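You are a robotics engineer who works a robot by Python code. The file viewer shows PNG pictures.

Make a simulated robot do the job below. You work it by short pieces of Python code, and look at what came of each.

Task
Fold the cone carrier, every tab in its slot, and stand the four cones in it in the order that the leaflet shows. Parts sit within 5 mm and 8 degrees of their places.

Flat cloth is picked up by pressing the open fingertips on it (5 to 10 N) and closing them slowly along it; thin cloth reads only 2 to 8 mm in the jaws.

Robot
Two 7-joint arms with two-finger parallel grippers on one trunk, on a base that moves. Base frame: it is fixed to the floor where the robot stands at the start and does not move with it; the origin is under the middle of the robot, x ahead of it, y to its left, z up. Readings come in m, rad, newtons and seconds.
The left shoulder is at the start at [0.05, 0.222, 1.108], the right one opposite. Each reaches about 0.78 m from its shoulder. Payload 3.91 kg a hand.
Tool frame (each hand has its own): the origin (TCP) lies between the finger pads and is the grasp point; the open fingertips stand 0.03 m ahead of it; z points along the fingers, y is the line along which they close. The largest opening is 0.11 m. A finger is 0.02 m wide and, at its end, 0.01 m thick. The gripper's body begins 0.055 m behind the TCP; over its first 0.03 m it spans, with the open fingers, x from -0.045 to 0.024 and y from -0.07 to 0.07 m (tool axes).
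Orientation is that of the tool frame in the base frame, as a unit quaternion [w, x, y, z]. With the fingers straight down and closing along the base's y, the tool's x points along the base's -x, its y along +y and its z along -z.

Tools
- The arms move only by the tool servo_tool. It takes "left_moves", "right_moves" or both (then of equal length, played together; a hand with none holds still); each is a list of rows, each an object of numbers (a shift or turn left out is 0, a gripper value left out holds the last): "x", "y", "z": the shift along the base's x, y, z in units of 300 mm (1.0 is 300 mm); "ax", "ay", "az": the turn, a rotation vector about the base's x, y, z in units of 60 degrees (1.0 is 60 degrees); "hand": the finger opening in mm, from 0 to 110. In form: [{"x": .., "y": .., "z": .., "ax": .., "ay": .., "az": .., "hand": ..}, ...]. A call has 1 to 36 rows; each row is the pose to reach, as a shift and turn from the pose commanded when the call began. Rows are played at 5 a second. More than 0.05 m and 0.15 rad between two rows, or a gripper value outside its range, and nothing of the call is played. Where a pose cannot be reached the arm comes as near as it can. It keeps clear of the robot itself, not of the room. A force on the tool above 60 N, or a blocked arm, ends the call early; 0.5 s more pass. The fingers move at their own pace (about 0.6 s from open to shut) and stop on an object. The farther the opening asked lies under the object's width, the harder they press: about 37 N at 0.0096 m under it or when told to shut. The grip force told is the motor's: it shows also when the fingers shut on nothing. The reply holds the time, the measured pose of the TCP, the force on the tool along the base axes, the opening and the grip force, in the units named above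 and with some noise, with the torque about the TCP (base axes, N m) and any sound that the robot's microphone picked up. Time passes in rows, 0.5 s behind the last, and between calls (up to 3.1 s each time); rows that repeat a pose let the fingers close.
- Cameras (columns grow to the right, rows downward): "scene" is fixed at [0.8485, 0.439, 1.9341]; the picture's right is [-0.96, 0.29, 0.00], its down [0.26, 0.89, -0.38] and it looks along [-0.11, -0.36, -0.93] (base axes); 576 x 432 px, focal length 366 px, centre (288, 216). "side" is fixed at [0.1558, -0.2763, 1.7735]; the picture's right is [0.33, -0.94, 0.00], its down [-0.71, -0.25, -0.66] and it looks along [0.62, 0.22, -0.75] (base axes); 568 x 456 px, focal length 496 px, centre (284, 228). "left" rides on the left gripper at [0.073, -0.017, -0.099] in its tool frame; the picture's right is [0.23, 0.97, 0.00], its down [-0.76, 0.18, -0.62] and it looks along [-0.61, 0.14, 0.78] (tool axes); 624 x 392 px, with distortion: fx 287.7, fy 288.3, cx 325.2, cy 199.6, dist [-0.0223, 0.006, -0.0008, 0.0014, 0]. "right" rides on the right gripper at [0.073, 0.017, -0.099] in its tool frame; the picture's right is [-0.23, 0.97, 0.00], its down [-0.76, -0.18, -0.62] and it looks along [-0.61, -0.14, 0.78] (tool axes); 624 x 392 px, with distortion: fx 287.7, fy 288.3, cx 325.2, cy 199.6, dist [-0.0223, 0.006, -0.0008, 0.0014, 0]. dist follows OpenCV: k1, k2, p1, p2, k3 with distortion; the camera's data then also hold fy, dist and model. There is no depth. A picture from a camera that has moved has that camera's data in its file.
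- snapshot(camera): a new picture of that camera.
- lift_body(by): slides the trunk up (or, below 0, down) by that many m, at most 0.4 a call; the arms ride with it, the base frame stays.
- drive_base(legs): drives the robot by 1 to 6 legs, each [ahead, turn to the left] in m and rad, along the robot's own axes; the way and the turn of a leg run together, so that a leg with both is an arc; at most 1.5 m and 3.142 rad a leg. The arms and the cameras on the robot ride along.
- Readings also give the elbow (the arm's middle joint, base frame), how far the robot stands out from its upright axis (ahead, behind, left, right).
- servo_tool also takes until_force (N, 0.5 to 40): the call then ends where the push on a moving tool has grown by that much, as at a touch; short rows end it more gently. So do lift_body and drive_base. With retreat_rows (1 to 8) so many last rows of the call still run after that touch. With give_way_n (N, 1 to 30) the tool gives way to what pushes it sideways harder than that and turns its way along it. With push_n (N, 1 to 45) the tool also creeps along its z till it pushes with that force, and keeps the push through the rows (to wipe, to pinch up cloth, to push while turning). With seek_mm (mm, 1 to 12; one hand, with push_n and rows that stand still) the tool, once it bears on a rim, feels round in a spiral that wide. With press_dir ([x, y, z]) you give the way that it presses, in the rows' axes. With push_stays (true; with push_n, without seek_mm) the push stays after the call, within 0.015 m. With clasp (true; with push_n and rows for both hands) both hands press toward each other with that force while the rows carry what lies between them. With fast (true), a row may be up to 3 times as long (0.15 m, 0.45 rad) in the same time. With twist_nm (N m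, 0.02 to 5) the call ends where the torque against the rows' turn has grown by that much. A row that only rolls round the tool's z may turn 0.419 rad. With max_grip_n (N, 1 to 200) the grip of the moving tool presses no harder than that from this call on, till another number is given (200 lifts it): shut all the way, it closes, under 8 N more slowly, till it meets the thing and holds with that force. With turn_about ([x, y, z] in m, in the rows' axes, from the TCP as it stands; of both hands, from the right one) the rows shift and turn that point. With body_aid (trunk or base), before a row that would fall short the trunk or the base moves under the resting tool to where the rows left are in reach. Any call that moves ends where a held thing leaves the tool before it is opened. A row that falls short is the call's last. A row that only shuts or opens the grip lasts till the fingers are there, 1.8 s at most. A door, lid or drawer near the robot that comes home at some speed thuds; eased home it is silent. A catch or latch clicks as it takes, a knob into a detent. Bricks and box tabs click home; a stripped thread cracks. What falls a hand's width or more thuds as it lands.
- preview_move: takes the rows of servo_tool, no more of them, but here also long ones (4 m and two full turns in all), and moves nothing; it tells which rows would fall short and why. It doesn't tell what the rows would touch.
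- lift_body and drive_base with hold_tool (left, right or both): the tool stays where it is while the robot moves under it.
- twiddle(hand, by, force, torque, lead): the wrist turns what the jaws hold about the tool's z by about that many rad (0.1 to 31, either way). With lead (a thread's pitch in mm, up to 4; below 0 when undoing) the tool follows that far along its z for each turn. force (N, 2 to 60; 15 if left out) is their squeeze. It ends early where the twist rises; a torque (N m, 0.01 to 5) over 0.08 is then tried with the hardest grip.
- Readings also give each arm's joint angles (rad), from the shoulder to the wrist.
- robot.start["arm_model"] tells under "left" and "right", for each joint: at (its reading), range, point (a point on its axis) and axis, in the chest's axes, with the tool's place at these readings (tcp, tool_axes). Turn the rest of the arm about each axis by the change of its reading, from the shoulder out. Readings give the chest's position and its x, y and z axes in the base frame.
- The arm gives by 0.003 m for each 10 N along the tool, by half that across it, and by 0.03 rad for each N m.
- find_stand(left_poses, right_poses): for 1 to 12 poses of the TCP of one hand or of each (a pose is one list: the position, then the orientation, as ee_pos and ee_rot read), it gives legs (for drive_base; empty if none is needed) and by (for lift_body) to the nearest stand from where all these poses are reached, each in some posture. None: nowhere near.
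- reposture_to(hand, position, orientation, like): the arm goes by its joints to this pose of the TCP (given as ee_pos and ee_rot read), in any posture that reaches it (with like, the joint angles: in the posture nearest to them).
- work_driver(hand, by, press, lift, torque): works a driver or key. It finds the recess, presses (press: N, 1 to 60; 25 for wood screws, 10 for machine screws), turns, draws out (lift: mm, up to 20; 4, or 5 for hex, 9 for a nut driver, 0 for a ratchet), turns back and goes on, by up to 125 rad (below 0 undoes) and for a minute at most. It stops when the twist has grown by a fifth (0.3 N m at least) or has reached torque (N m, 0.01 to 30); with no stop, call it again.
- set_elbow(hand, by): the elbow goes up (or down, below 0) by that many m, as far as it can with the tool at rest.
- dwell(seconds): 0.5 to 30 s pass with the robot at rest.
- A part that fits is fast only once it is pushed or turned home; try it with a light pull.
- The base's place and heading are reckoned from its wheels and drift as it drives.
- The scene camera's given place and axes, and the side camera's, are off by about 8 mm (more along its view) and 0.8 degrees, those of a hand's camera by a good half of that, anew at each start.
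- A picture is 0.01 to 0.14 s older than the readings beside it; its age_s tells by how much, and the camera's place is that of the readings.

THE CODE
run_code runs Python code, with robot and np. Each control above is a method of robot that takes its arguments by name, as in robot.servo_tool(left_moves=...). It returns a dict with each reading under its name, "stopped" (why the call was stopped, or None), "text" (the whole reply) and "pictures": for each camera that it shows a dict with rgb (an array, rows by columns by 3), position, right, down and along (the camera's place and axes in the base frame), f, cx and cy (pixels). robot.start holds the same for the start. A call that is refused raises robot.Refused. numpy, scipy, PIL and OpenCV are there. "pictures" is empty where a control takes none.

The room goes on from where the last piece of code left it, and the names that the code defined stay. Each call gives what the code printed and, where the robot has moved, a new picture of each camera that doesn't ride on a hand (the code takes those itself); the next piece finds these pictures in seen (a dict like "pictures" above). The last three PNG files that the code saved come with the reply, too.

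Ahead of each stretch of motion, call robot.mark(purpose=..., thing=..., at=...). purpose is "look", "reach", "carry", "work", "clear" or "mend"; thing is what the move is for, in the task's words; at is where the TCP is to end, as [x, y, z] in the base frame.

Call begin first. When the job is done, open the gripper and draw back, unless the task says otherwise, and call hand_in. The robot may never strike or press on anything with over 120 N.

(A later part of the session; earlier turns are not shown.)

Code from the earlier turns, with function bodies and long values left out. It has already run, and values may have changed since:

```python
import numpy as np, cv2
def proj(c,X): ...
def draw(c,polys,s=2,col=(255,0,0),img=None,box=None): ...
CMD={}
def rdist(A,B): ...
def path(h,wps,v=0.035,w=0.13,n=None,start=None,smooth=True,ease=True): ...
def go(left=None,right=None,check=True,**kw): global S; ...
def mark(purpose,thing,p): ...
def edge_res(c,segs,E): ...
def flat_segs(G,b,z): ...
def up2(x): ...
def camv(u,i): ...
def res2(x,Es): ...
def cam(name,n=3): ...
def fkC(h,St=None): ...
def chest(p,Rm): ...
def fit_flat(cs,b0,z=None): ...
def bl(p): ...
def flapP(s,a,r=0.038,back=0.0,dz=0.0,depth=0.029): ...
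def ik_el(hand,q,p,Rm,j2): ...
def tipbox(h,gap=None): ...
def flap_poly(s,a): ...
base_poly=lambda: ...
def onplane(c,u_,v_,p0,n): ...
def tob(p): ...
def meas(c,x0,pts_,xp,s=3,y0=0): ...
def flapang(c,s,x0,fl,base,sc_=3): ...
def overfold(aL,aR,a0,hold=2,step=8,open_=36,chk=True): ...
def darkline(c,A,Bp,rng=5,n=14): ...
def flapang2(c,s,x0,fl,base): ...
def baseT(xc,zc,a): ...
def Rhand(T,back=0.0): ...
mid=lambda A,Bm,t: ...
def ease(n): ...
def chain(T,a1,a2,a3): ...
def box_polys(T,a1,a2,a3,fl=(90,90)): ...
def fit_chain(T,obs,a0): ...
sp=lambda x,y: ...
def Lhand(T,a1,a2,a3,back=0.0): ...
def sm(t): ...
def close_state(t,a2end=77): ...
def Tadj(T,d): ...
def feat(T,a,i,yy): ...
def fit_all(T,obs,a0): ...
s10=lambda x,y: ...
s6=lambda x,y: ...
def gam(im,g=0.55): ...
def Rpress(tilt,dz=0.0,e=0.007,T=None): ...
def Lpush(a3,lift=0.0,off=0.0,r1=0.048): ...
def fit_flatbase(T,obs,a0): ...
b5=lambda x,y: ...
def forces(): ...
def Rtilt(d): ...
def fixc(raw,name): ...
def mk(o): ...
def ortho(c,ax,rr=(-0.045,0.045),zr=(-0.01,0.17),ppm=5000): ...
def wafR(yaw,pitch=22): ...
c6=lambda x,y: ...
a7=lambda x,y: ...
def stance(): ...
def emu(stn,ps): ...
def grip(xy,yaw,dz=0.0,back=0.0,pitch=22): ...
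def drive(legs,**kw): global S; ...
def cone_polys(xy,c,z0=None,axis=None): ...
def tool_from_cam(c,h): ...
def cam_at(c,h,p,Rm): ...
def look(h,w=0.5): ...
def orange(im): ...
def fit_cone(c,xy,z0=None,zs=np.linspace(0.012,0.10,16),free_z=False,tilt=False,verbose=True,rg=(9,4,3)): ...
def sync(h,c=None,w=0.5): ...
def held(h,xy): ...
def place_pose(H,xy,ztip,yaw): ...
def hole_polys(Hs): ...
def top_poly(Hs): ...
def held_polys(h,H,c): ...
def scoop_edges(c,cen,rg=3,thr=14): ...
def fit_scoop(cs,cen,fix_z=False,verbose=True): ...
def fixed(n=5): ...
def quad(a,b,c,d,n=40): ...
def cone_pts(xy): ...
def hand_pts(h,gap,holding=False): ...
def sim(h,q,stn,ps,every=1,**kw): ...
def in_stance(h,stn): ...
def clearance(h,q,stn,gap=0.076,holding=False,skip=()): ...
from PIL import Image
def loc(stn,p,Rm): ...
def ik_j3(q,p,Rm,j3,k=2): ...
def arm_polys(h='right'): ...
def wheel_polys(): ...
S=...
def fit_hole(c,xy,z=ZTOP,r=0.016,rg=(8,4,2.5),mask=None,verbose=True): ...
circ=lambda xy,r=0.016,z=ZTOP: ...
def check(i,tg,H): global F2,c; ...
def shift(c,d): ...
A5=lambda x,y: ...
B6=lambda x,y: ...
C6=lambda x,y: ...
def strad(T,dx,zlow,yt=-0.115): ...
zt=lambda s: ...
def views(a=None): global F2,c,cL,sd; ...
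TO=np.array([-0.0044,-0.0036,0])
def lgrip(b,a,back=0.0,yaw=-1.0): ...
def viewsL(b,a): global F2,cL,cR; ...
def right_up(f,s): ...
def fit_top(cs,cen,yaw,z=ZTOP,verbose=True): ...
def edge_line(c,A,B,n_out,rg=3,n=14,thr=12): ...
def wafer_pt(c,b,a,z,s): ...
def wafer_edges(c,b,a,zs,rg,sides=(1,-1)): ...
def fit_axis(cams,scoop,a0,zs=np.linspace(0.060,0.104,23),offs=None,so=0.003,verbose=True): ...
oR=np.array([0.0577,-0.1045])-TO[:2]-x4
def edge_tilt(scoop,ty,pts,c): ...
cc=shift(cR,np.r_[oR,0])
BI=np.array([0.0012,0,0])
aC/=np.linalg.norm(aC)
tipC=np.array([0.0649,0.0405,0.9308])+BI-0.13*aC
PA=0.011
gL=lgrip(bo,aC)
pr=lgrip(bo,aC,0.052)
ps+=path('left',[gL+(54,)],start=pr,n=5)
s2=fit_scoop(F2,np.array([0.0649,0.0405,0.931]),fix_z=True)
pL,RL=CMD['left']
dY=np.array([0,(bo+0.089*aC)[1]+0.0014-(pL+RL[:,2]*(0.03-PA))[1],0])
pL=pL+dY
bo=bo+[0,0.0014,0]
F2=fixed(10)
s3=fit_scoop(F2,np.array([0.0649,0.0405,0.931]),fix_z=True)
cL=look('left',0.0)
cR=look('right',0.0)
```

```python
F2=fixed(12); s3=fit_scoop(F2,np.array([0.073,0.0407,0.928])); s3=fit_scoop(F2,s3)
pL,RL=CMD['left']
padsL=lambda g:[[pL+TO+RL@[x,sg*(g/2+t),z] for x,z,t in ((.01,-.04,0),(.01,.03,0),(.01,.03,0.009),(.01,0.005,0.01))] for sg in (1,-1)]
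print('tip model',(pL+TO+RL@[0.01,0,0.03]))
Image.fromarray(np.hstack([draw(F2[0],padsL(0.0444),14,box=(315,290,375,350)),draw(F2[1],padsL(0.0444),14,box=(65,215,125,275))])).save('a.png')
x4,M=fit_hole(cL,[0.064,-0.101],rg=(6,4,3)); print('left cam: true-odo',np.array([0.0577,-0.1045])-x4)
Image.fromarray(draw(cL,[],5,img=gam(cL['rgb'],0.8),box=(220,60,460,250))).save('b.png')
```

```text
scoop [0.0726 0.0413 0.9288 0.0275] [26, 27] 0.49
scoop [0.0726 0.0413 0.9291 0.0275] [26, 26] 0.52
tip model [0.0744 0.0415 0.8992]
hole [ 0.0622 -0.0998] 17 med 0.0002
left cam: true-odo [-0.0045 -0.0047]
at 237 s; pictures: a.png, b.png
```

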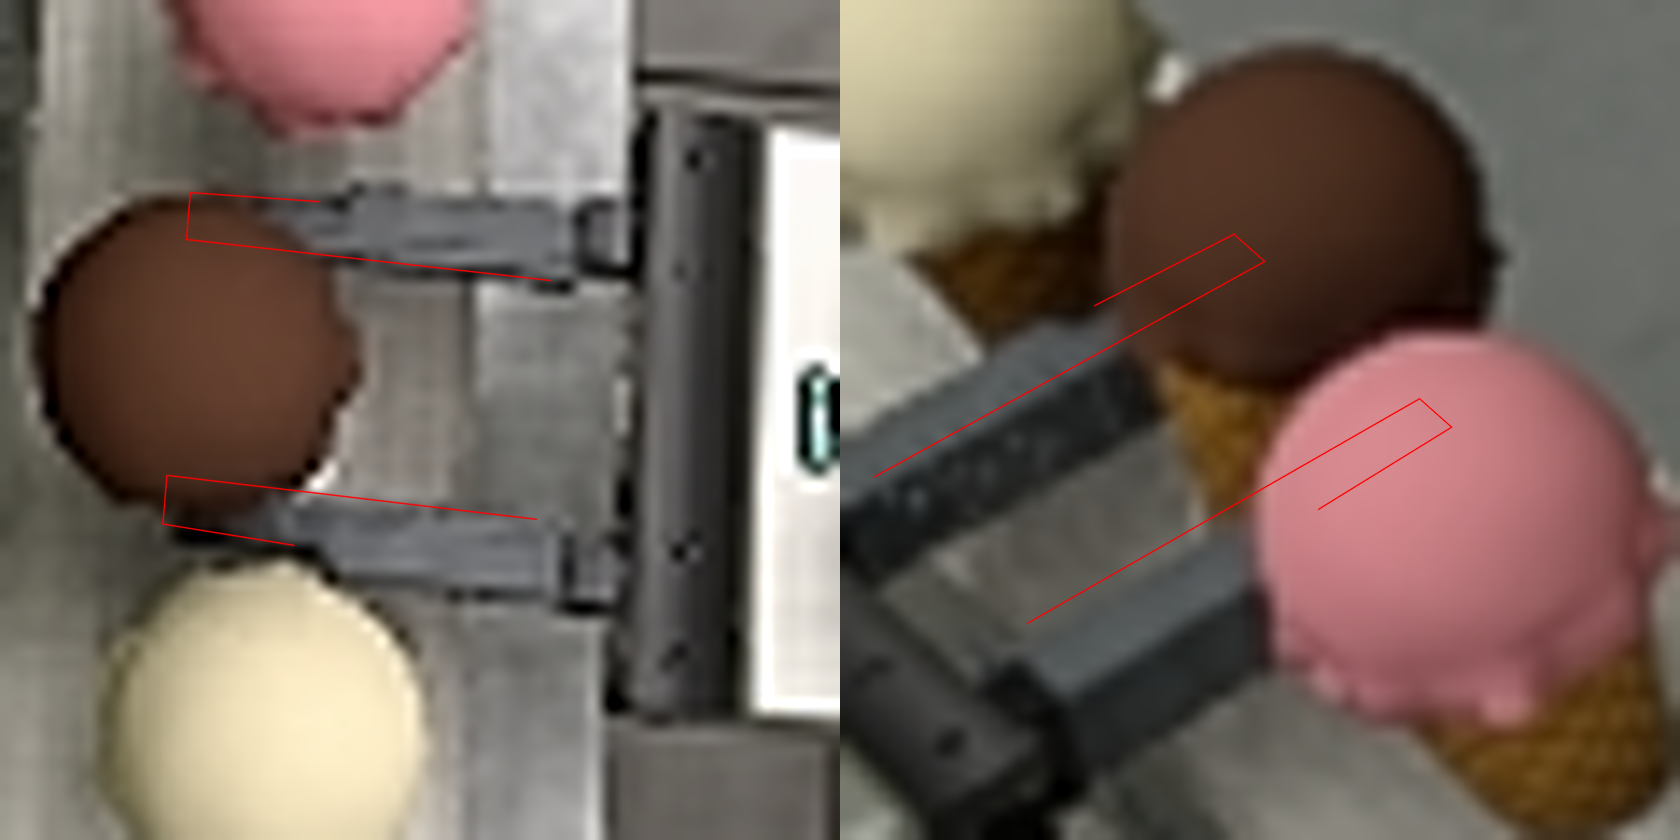

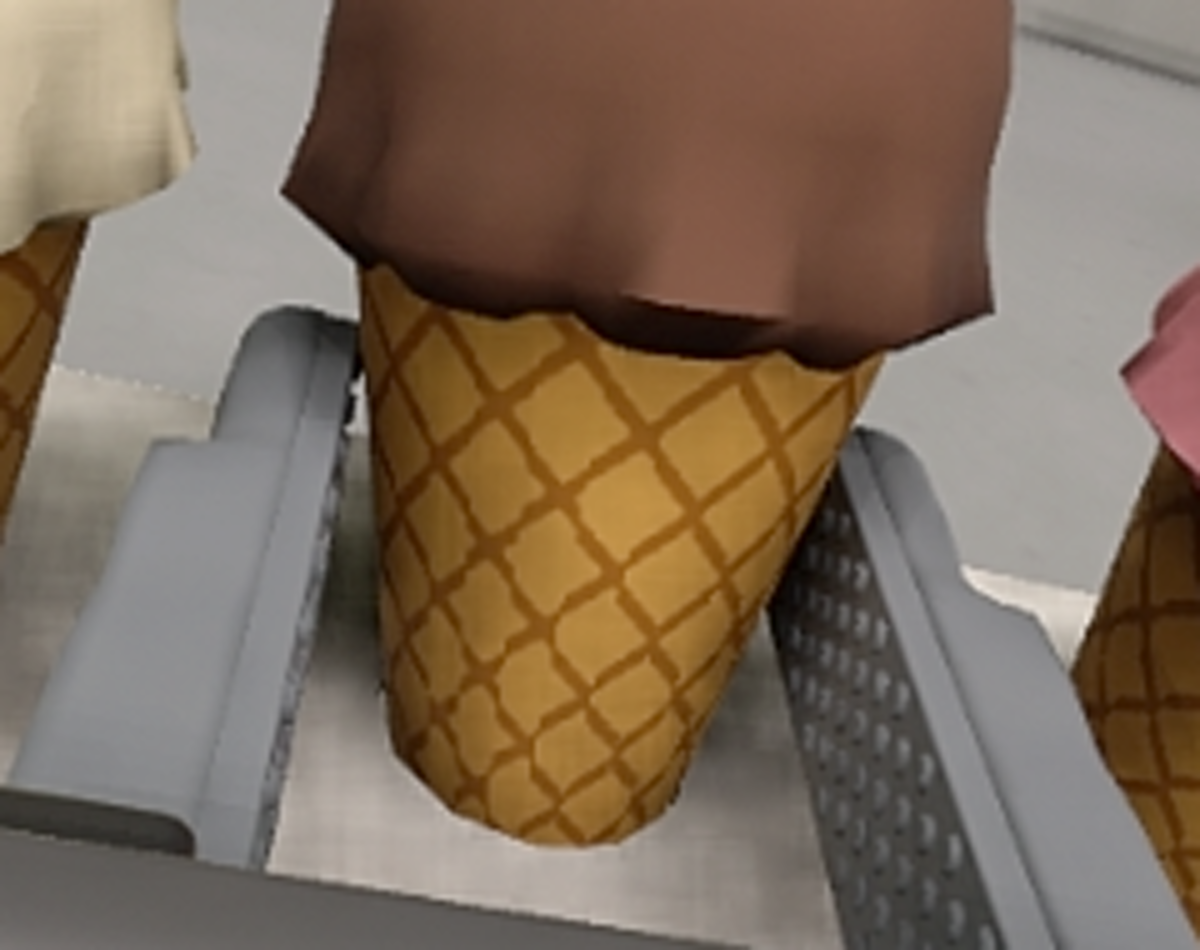

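```python
aC=np.array([np.tan(np.radians(14.2)),np.tan(np.radians(2.0)),1]); aC/=np.linalg.norm(aC)
pL,RL=CMD['left']; G_=pL+RL@[0.010,0,0.024]; r0=G_-aC*(G_[2]-0.866)/aC[2]; s0=0.0655; bo=r0-s0*aC; print(G_,r0,r0+TO,bo)
HL=(RL.T@(bo-pL),RL.T@aC); kk=np.cross(aC,[0,0,1]); kk*=np.arccos(aC[2])/np.linalg.norm(kk); ho=r0+[-0.0003,0,0]
ps=[right_up(f,s0-d) for f,d in ((0,0.002),(0.04,0.0045),(0.14,0.006),(0.28,0.007),(0.43,0.0075),(0.58,0.0075),(0.73,0.0075),(0.87,0.0075),(0.96,0.0075),(1,0.0075))]
mark('mend','chocolate cone',ps[-1][0])
go(left=ps); forces()
cL=look('left',0.0); cR=cam_at(cam('right',8),'right',*CMD['right']); F2=fixed(12)
s2=fit_scoop(F2,np.array([0.057,0.039,0.938]))
for g in ((0.0564,0.111,0.931),(0.0526,-0.031,0.931)): fit_scoop(F2,np.array(g),fix_z=True)
for f in F2: fit_hole(f,[0.058,-0.1045],rg=(2,1.5))
Image.fromarray(draw(cL,[],5,img=gam(cL['rgb'],0.8),box=(220,60,460,270))).save('a.png'); Image.fromarray(draw(cR,[],12,img=gam(cR['rgb'],0.8),box=(45,30,155,95))).save('b.png')
Image.fromarray(draw(F2[1],[],14,img=gam(F2[1]['rgb'],0.8),box=(55,205,135,285))).save('c.png')
```

```text
[0.0729 0.0452 0.8998] [0.0643 0.044  0.866 ] [0.0599 0.0404 0.866 ] [0.0482 0.0418 0.8025]
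t 238.9 stopped None {}
left p [0.0416 0.0458 0.8932] cmd [0.0418 0.0445 0.895 ] rot err 0.4 F [-0.3846 -0.3769 -0.6   ] M [ 0.0292  0.0338 -0.02  ] gap 0.0443 7.9 q [0.756, -0.017, -1.482, 1.309, -1.005, -1.262, -1.407]
  >> left joints allow a turn about the tool's z of: [2.269, -4.538]
  >> stops so far: 2
left mean F [-0.3846 -0.3769 -0.6   ] M [ 0.0292  0.0338 -0.02  ] [0.0416 0.0458 0.8932]
right mean F [-0.3  0.2  0.7] M [-0.0277 -0.0115 -0.02  ] [-0.0356 -0.3298  0.9189]
scoop [0.0602 0.0398 0.9359 0.0275] [26, 26] 0.24
scoop [0.0563 0.1099 0.931  0.0276] [26, 27] 0.16
scoop [ 0.0533 -0.0314  0.931   0.0275] [27, 27] 0.19
hole [ 0.0582 -0.104 ] 32 med 0.0003
hole [ 0.0577 -0.1058] 42 med 0.0002
at 239 s; pictures: scene, side, a.png, b.png, c.png
```

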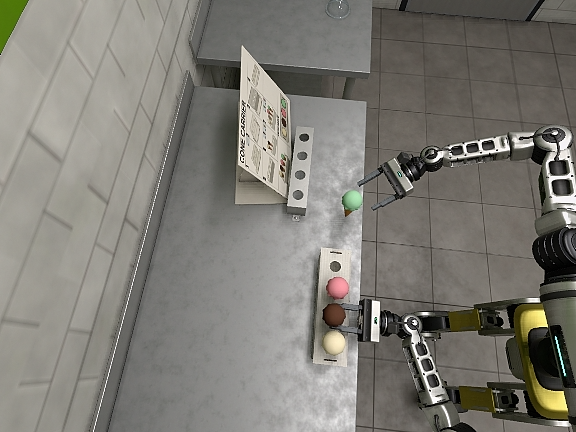

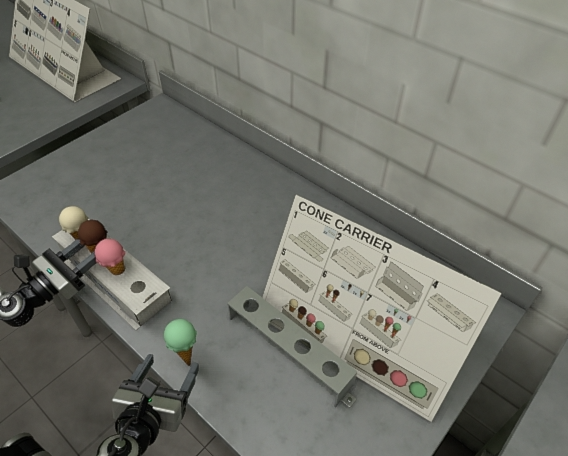

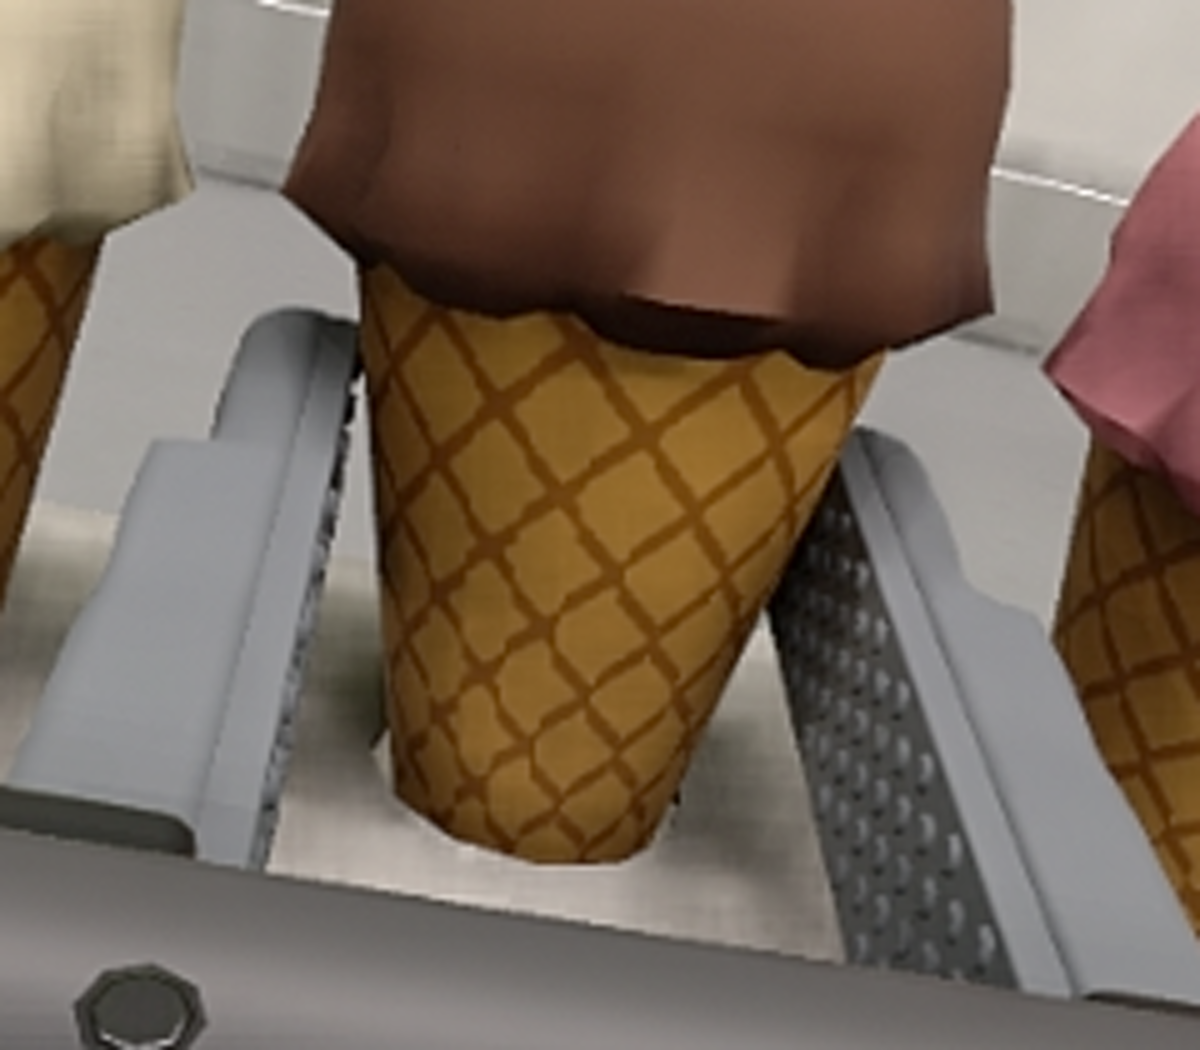

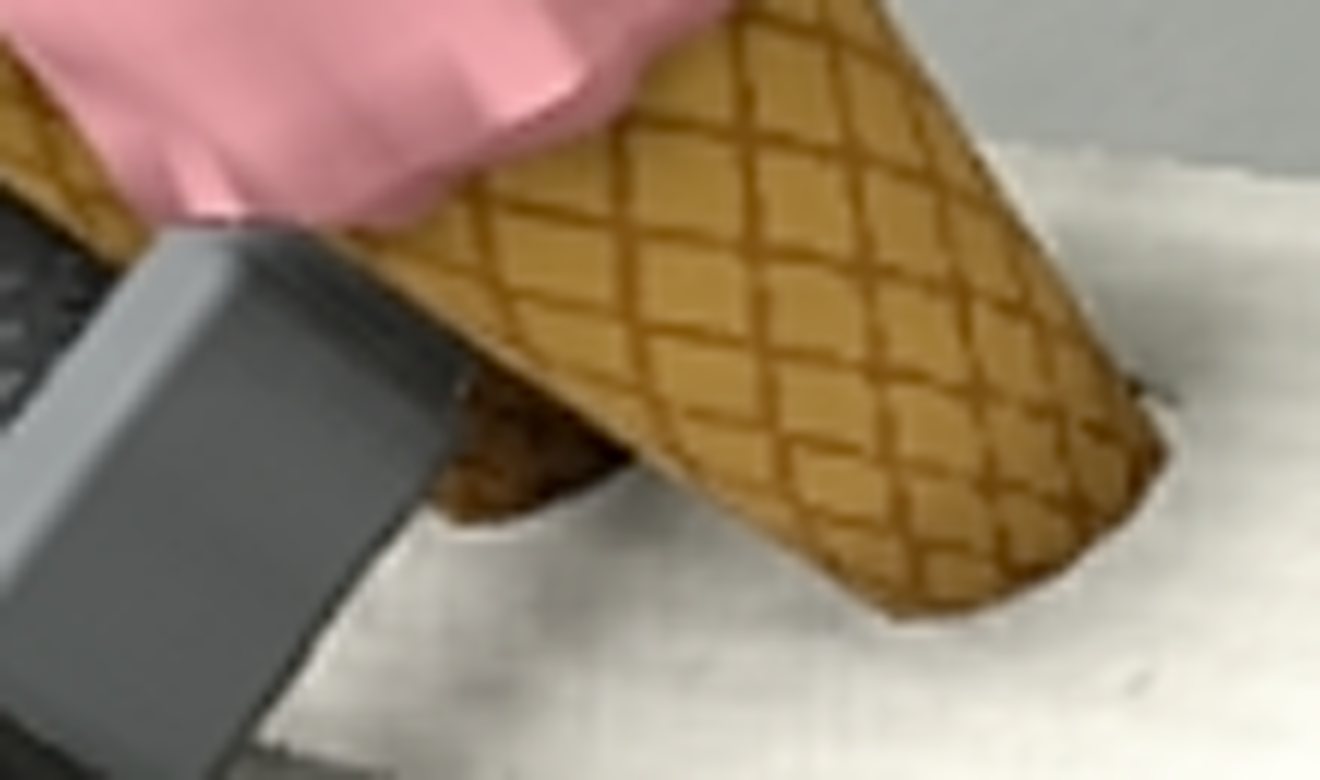

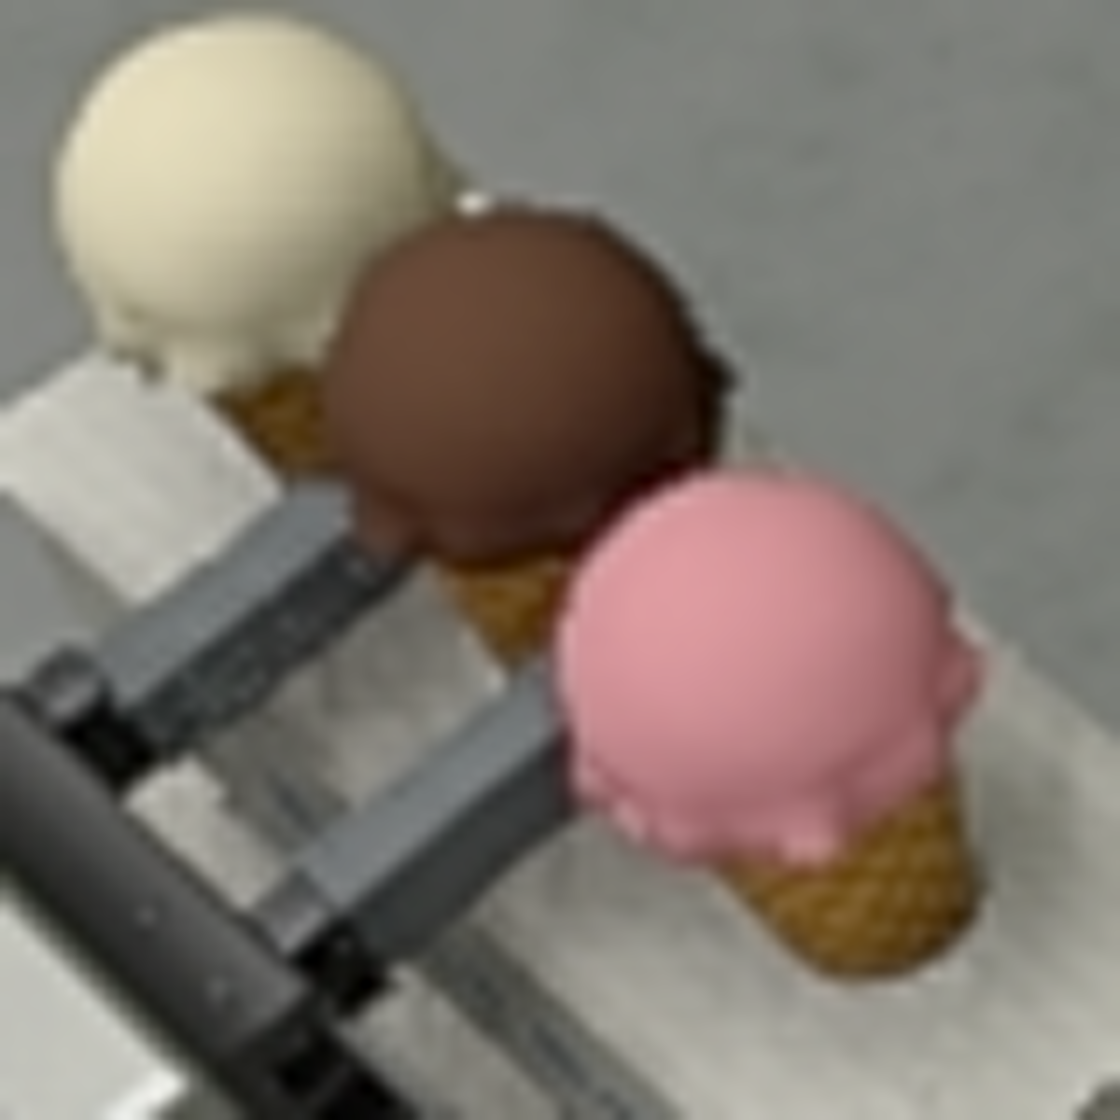

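```python
import inspect
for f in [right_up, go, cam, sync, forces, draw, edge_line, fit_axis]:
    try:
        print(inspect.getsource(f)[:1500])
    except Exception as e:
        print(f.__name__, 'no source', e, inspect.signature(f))
p,Rm=CMD['left']; print(RL,HL)
tip=p+Rm@HL[0]; ax=Rm@HL[1]; print('tip',tip,'ax',ax)
viewsL(tip,ax)
```

```text
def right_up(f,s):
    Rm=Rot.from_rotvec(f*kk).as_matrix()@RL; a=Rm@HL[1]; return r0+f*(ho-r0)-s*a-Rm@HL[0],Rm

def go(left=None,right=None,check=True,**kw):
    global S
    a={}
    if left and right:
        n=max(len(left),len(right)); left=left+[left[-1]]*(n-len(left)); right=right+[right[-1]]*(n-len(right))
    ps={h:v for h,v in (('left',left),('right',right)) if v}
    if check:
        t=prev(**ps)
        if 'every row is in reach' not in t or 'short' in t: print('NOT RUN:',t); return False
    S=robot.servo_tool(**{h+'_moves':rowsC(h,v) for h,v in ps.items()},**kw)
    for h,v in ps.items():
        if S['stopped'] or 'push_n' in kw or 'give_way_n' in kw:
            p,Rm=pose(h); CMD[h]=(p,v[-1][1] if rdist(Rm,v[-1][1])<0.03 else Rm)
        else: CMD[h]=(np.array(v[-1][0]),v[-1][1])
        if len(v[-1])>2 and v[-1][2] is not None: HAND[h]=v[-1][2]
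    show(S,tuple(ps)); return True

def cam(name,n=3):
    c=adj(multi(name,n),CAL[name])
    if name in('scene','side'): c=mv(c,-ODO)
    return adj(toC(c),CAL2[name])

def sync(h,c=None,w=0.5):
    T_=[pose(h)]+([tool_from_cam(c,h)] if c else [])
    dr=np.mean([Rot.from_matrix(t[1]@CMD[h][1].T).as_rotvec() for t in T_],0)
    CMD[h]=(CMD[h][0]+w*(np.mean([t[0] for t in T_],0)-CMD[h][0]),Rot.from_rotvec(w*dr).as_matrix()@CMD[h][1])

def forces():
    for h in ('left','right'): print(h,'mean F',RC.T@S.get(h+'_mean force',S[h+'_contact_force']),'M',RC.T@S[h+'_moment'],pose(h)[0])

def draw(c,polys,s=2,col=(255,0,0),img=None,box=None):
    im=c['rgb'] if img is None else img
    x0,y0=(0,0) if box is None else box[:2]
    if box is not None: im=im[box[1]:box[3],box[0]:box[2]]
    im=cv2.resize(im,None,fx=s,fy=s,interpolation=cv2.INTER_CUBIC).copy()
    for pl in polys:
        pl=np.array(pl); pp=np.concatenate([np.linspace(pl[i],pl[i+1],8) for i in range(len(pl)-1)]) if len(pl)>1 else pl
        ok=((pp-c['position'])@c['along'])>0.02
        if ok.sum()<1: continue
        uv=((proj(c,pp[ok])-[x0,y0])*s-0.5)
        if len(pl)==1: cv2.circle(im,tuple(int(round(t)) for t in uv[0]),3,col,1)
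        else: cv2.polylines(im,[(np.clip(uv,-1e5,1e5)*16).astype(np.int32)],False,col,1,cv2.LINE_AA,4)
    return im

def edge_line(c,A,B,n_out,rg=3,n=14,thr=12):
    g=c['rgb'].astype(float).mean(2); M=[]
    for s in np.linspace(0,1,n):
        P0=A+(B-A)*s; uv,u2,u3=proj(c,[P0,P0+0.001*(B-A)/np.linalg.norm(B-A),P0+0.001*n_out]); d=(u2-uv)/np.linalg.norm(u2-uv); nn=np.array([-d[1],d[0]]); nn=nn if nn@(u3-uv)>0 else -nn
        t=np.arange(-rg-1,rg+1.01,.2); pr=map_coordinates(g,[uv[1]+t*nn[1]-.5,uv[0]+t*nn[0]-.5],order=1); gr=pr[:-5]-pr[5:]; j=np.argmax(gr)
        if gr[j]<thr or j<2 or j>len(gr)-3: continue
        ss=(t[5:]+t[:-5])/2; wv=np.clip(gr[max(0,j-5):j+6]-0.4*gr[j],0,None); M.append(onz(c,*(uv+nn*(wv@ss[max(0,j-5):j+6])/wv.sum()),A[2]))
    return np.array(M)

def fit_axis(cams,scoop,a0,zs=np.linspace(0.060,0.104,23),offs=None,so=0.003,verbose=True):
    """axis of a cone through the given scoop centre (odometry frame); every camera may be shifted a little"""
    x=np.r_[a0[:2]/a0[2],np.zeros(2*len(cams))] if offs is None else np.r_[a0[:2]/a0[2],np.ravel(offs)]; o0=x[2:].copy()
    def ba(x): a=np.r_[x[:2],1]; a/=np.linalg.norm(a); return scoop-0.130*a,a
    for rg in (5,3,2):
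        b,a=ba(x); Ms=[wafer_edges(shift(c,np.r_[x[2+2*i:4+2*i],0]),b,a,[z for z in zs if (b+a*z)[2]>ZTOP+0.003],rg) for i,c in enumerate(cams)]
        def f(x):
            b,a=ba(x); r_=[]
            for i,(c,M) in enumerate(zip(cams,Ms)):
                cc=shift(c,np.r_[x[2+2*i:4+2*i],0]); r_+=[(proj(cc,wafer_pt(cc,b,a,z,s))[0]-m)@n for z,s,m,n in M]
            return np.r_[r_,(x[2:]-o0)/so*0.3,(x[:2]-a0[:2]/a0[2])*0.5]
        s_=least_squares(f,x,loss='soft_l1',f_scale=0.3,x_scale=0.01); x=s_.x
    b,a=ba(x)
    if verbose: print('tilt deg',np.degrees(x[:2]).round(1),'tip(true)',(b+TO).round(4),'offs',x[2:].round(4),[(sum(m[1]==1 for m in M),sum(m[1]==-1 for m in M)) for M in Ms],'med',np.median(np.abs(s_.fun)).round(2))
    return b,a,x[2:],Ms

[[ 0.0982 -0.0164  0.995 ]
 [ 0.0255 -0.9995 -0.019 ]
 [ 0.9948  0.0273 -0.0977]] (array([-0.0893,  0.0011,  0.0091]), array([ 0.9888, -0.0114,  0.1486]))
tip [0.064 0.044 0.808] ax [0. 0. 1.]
at 239 s; pictures: a.png, b.png, c.png
```

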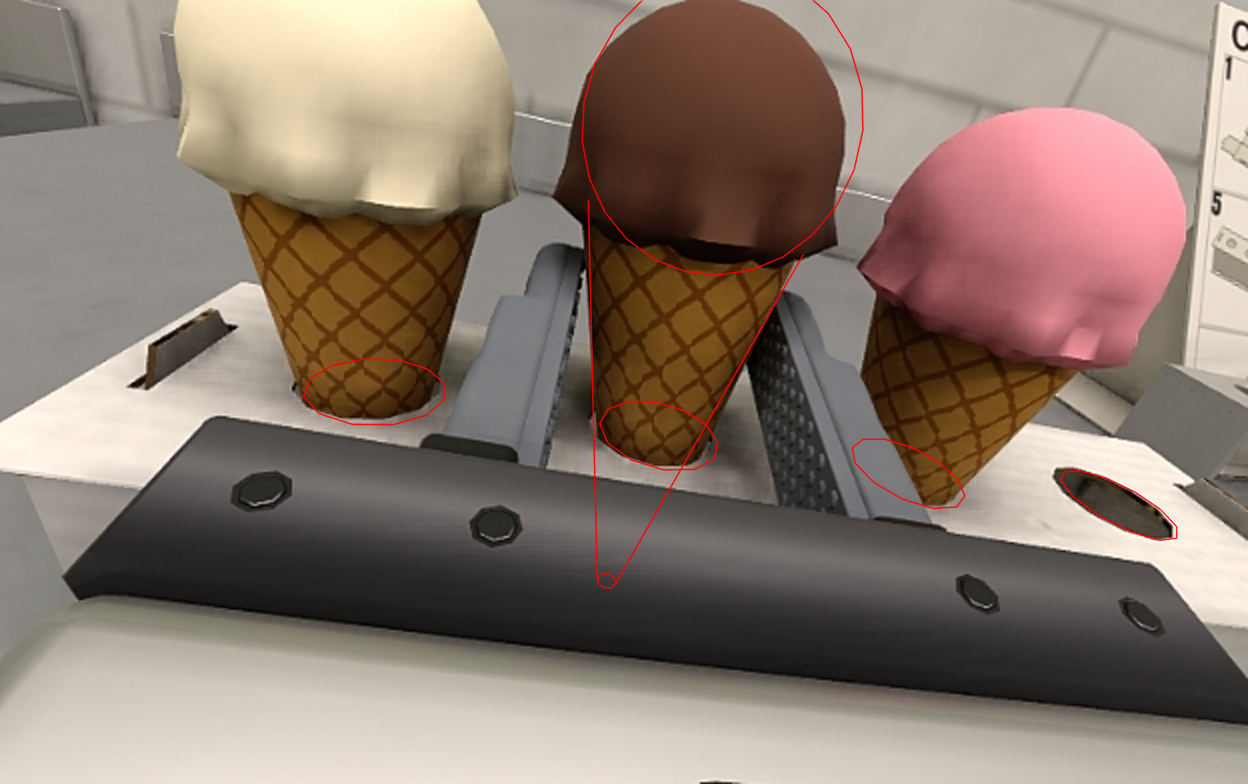

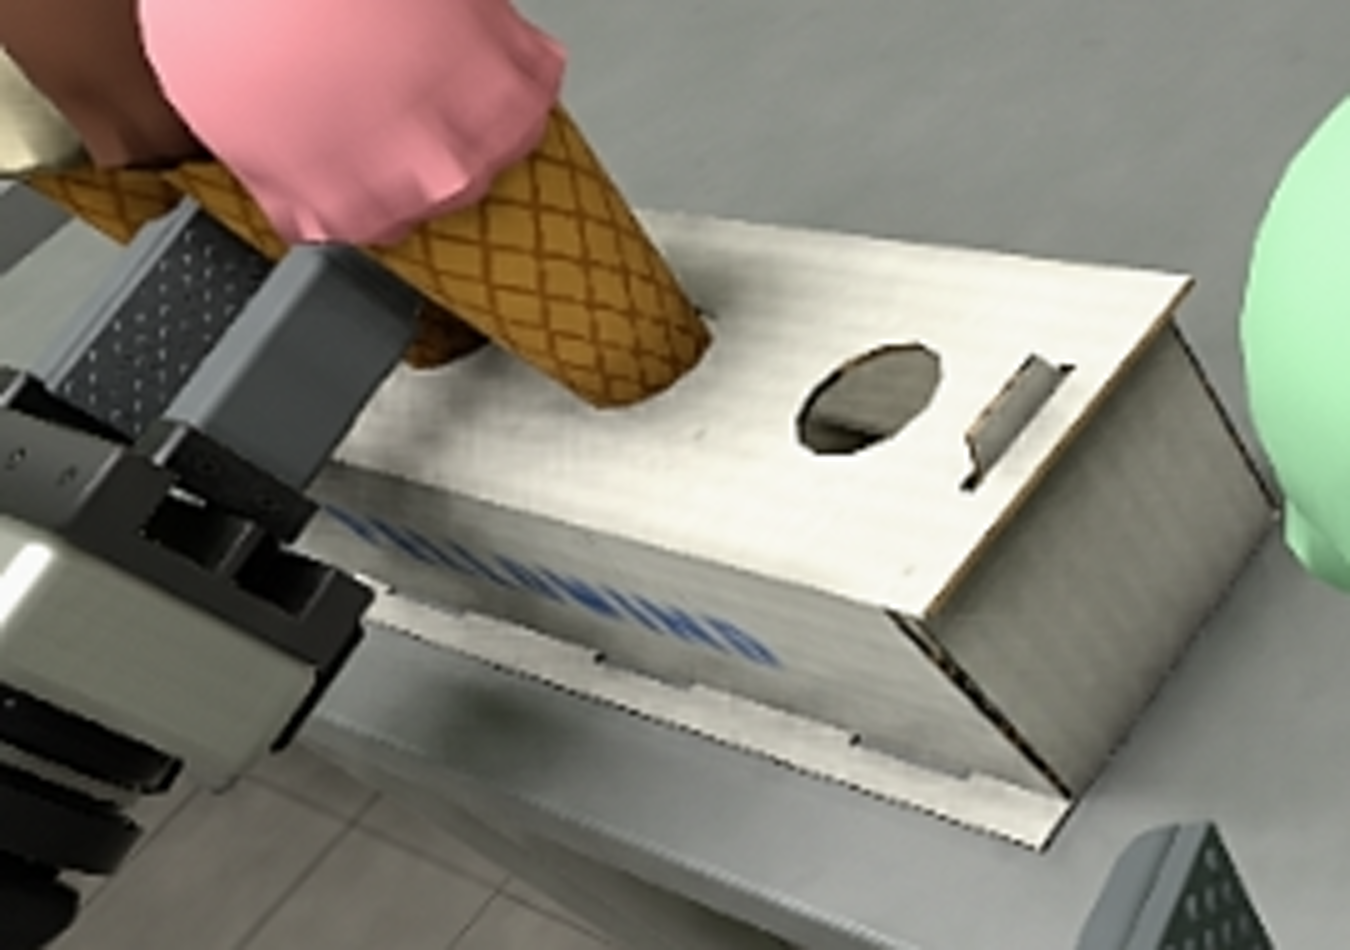

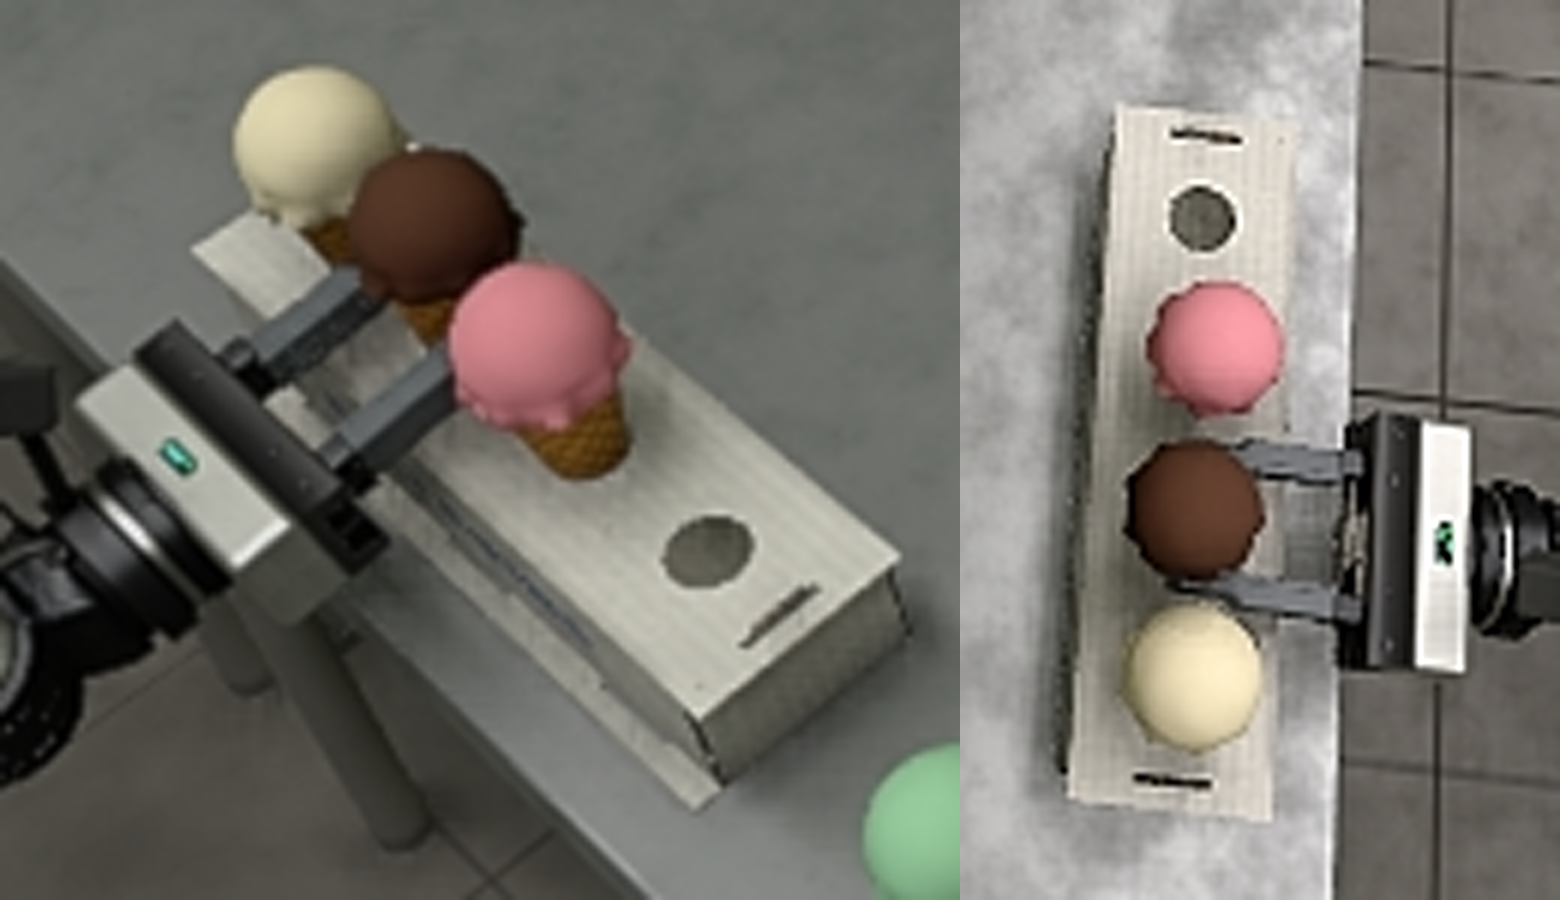

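```python
F2=fixed(8)
for nm,g in (('van',(0.0563,0.110,0.932)),('cho',(0.060,0.0398,0.936)),('str',(0.0533,-0.0314,0.932))):
    print(nm,end=' '); fit_scoop(F2,np.array(g))
cL=cam('left',8); cR=cam('right',8)
Image.fromarray(np.hstack([draw(cL,[],9,box=(135,165,235,225)),draw(cL,[],9,box=(280,185,380,245))])).save('a.png')
Image.fromarray(draw(cR,[],12,box=(60,40,170,100))).save('b.png')
print(S['left_opening'] if 'left_opening' in S else [k for k in S.keys()])
```

```text
van scoop [0.0563 0.1091 0.9321 0.0275] [26, 27] 0.14
cho scoop [0.0602 0.0398 0.9358 0.0275] [26, 26] 0.24
str scoop [ 0.0533 -0.0315  0.9316  0.0275] [27, 27] 0.15
['stopped', 'text', 't', 'left_ee_pos', 'left_ee_rot', 'left_contact_force', 'left_moment', 'left_finger_gap', 'left_gripper_force', 'left_joint angles', 'left_elbow', 'right_ee_pos', 'right_ee_rot', 'right_contact_force', 'right_moment', 'right_finger_gap', 'right_gripper_force', 'right_joint angles', 'right_elbow', "left joints allow a turn about the tool's z of", 'trunk travel left (down, up)', 'robot x, y, heading', 'stands out', 'chest position', 'chest axes', 'stops so far', 'pictures']
at 239 s; pictures: a.png, b.png
```

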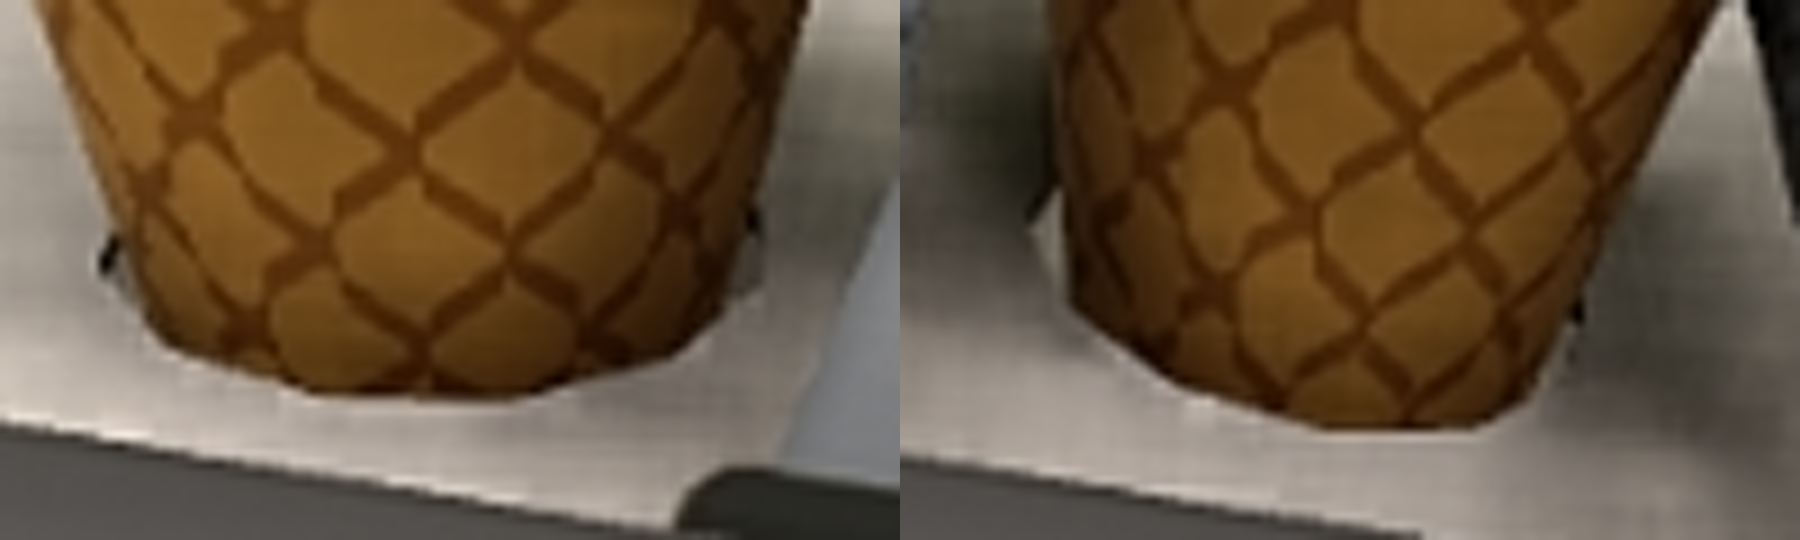

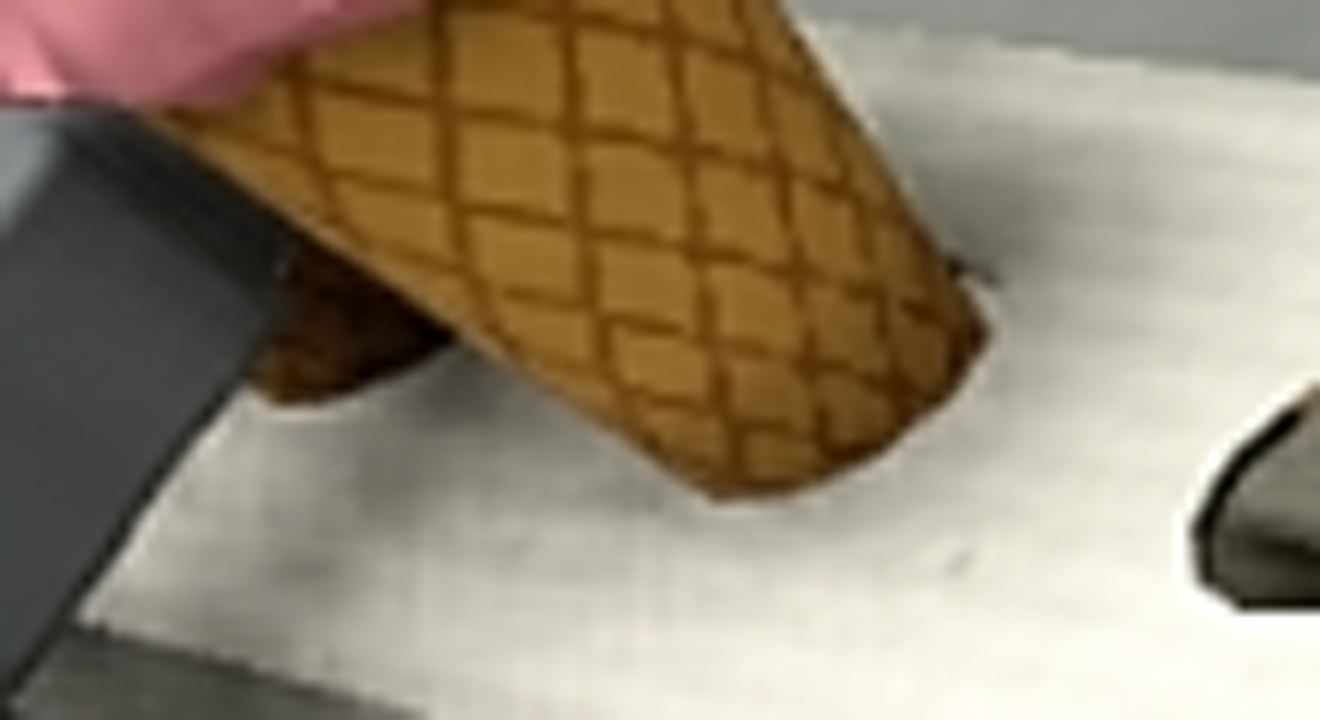

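```python
h='left'
t1=right_up(1.175,s0-0.0075+0.0028)
print(t1[0],CMD[h][0])
mark('mend','chocolate cone',t1[0])
go(left=path(h,[t1+(0,)],n=4),max_grip_n=7.5)
forces()
F2=fixed(8); sc=fit_scoop(F2,np.array([0.057,0.039,0.933]))
cL=cam('left',8); cR=cam('right',8)
Image.fromarray(np.hstack([draw(cL,[],9,box=(135,150,235,225)),draw(cL,[],9,box=(280,170,380,245))])).save('a.png')
Image.fromarray(draw(cR,[],5,box=(0,0,270,190))).save('b.png')
```

```text
[0.0406 0.0444 0.8912] [0.042  0.0449 0.8943]
t 239.9 stopped None {}
left p [0.0417 0.0444 0.8905] cmd [0.0406 0.0444 0.8912] rot err 0.2 F [-0.6692  0.0462 -1.3   ] M [-0.0208  0.0238 -0.01  ] gap 0.0443 7.8 q [0.754, -0.024, -1.506, 1.264, -1.066, -1.271, -1.358]
  >> left joints allow a turn about the tool's z of: [2.269, -4.363]
  >> stops so far: 2
left mean F [-0.6692  0.0462 -1.3   ] M [-0.0208  0.0238 -0.01  ] [0.0417 0.0444 0.8905]
right mean F [ 0.6154 -0.1769  0.1   ] M [-0.0015 -0.0223  0.02  ] [-0.0357 -0.3298  0.919 ]
scoop [0.0577 0.0393 0.9327 0.0275] [26, 25] 0.23
at 240 s; pictures: scene, side, a.png, b.png
```

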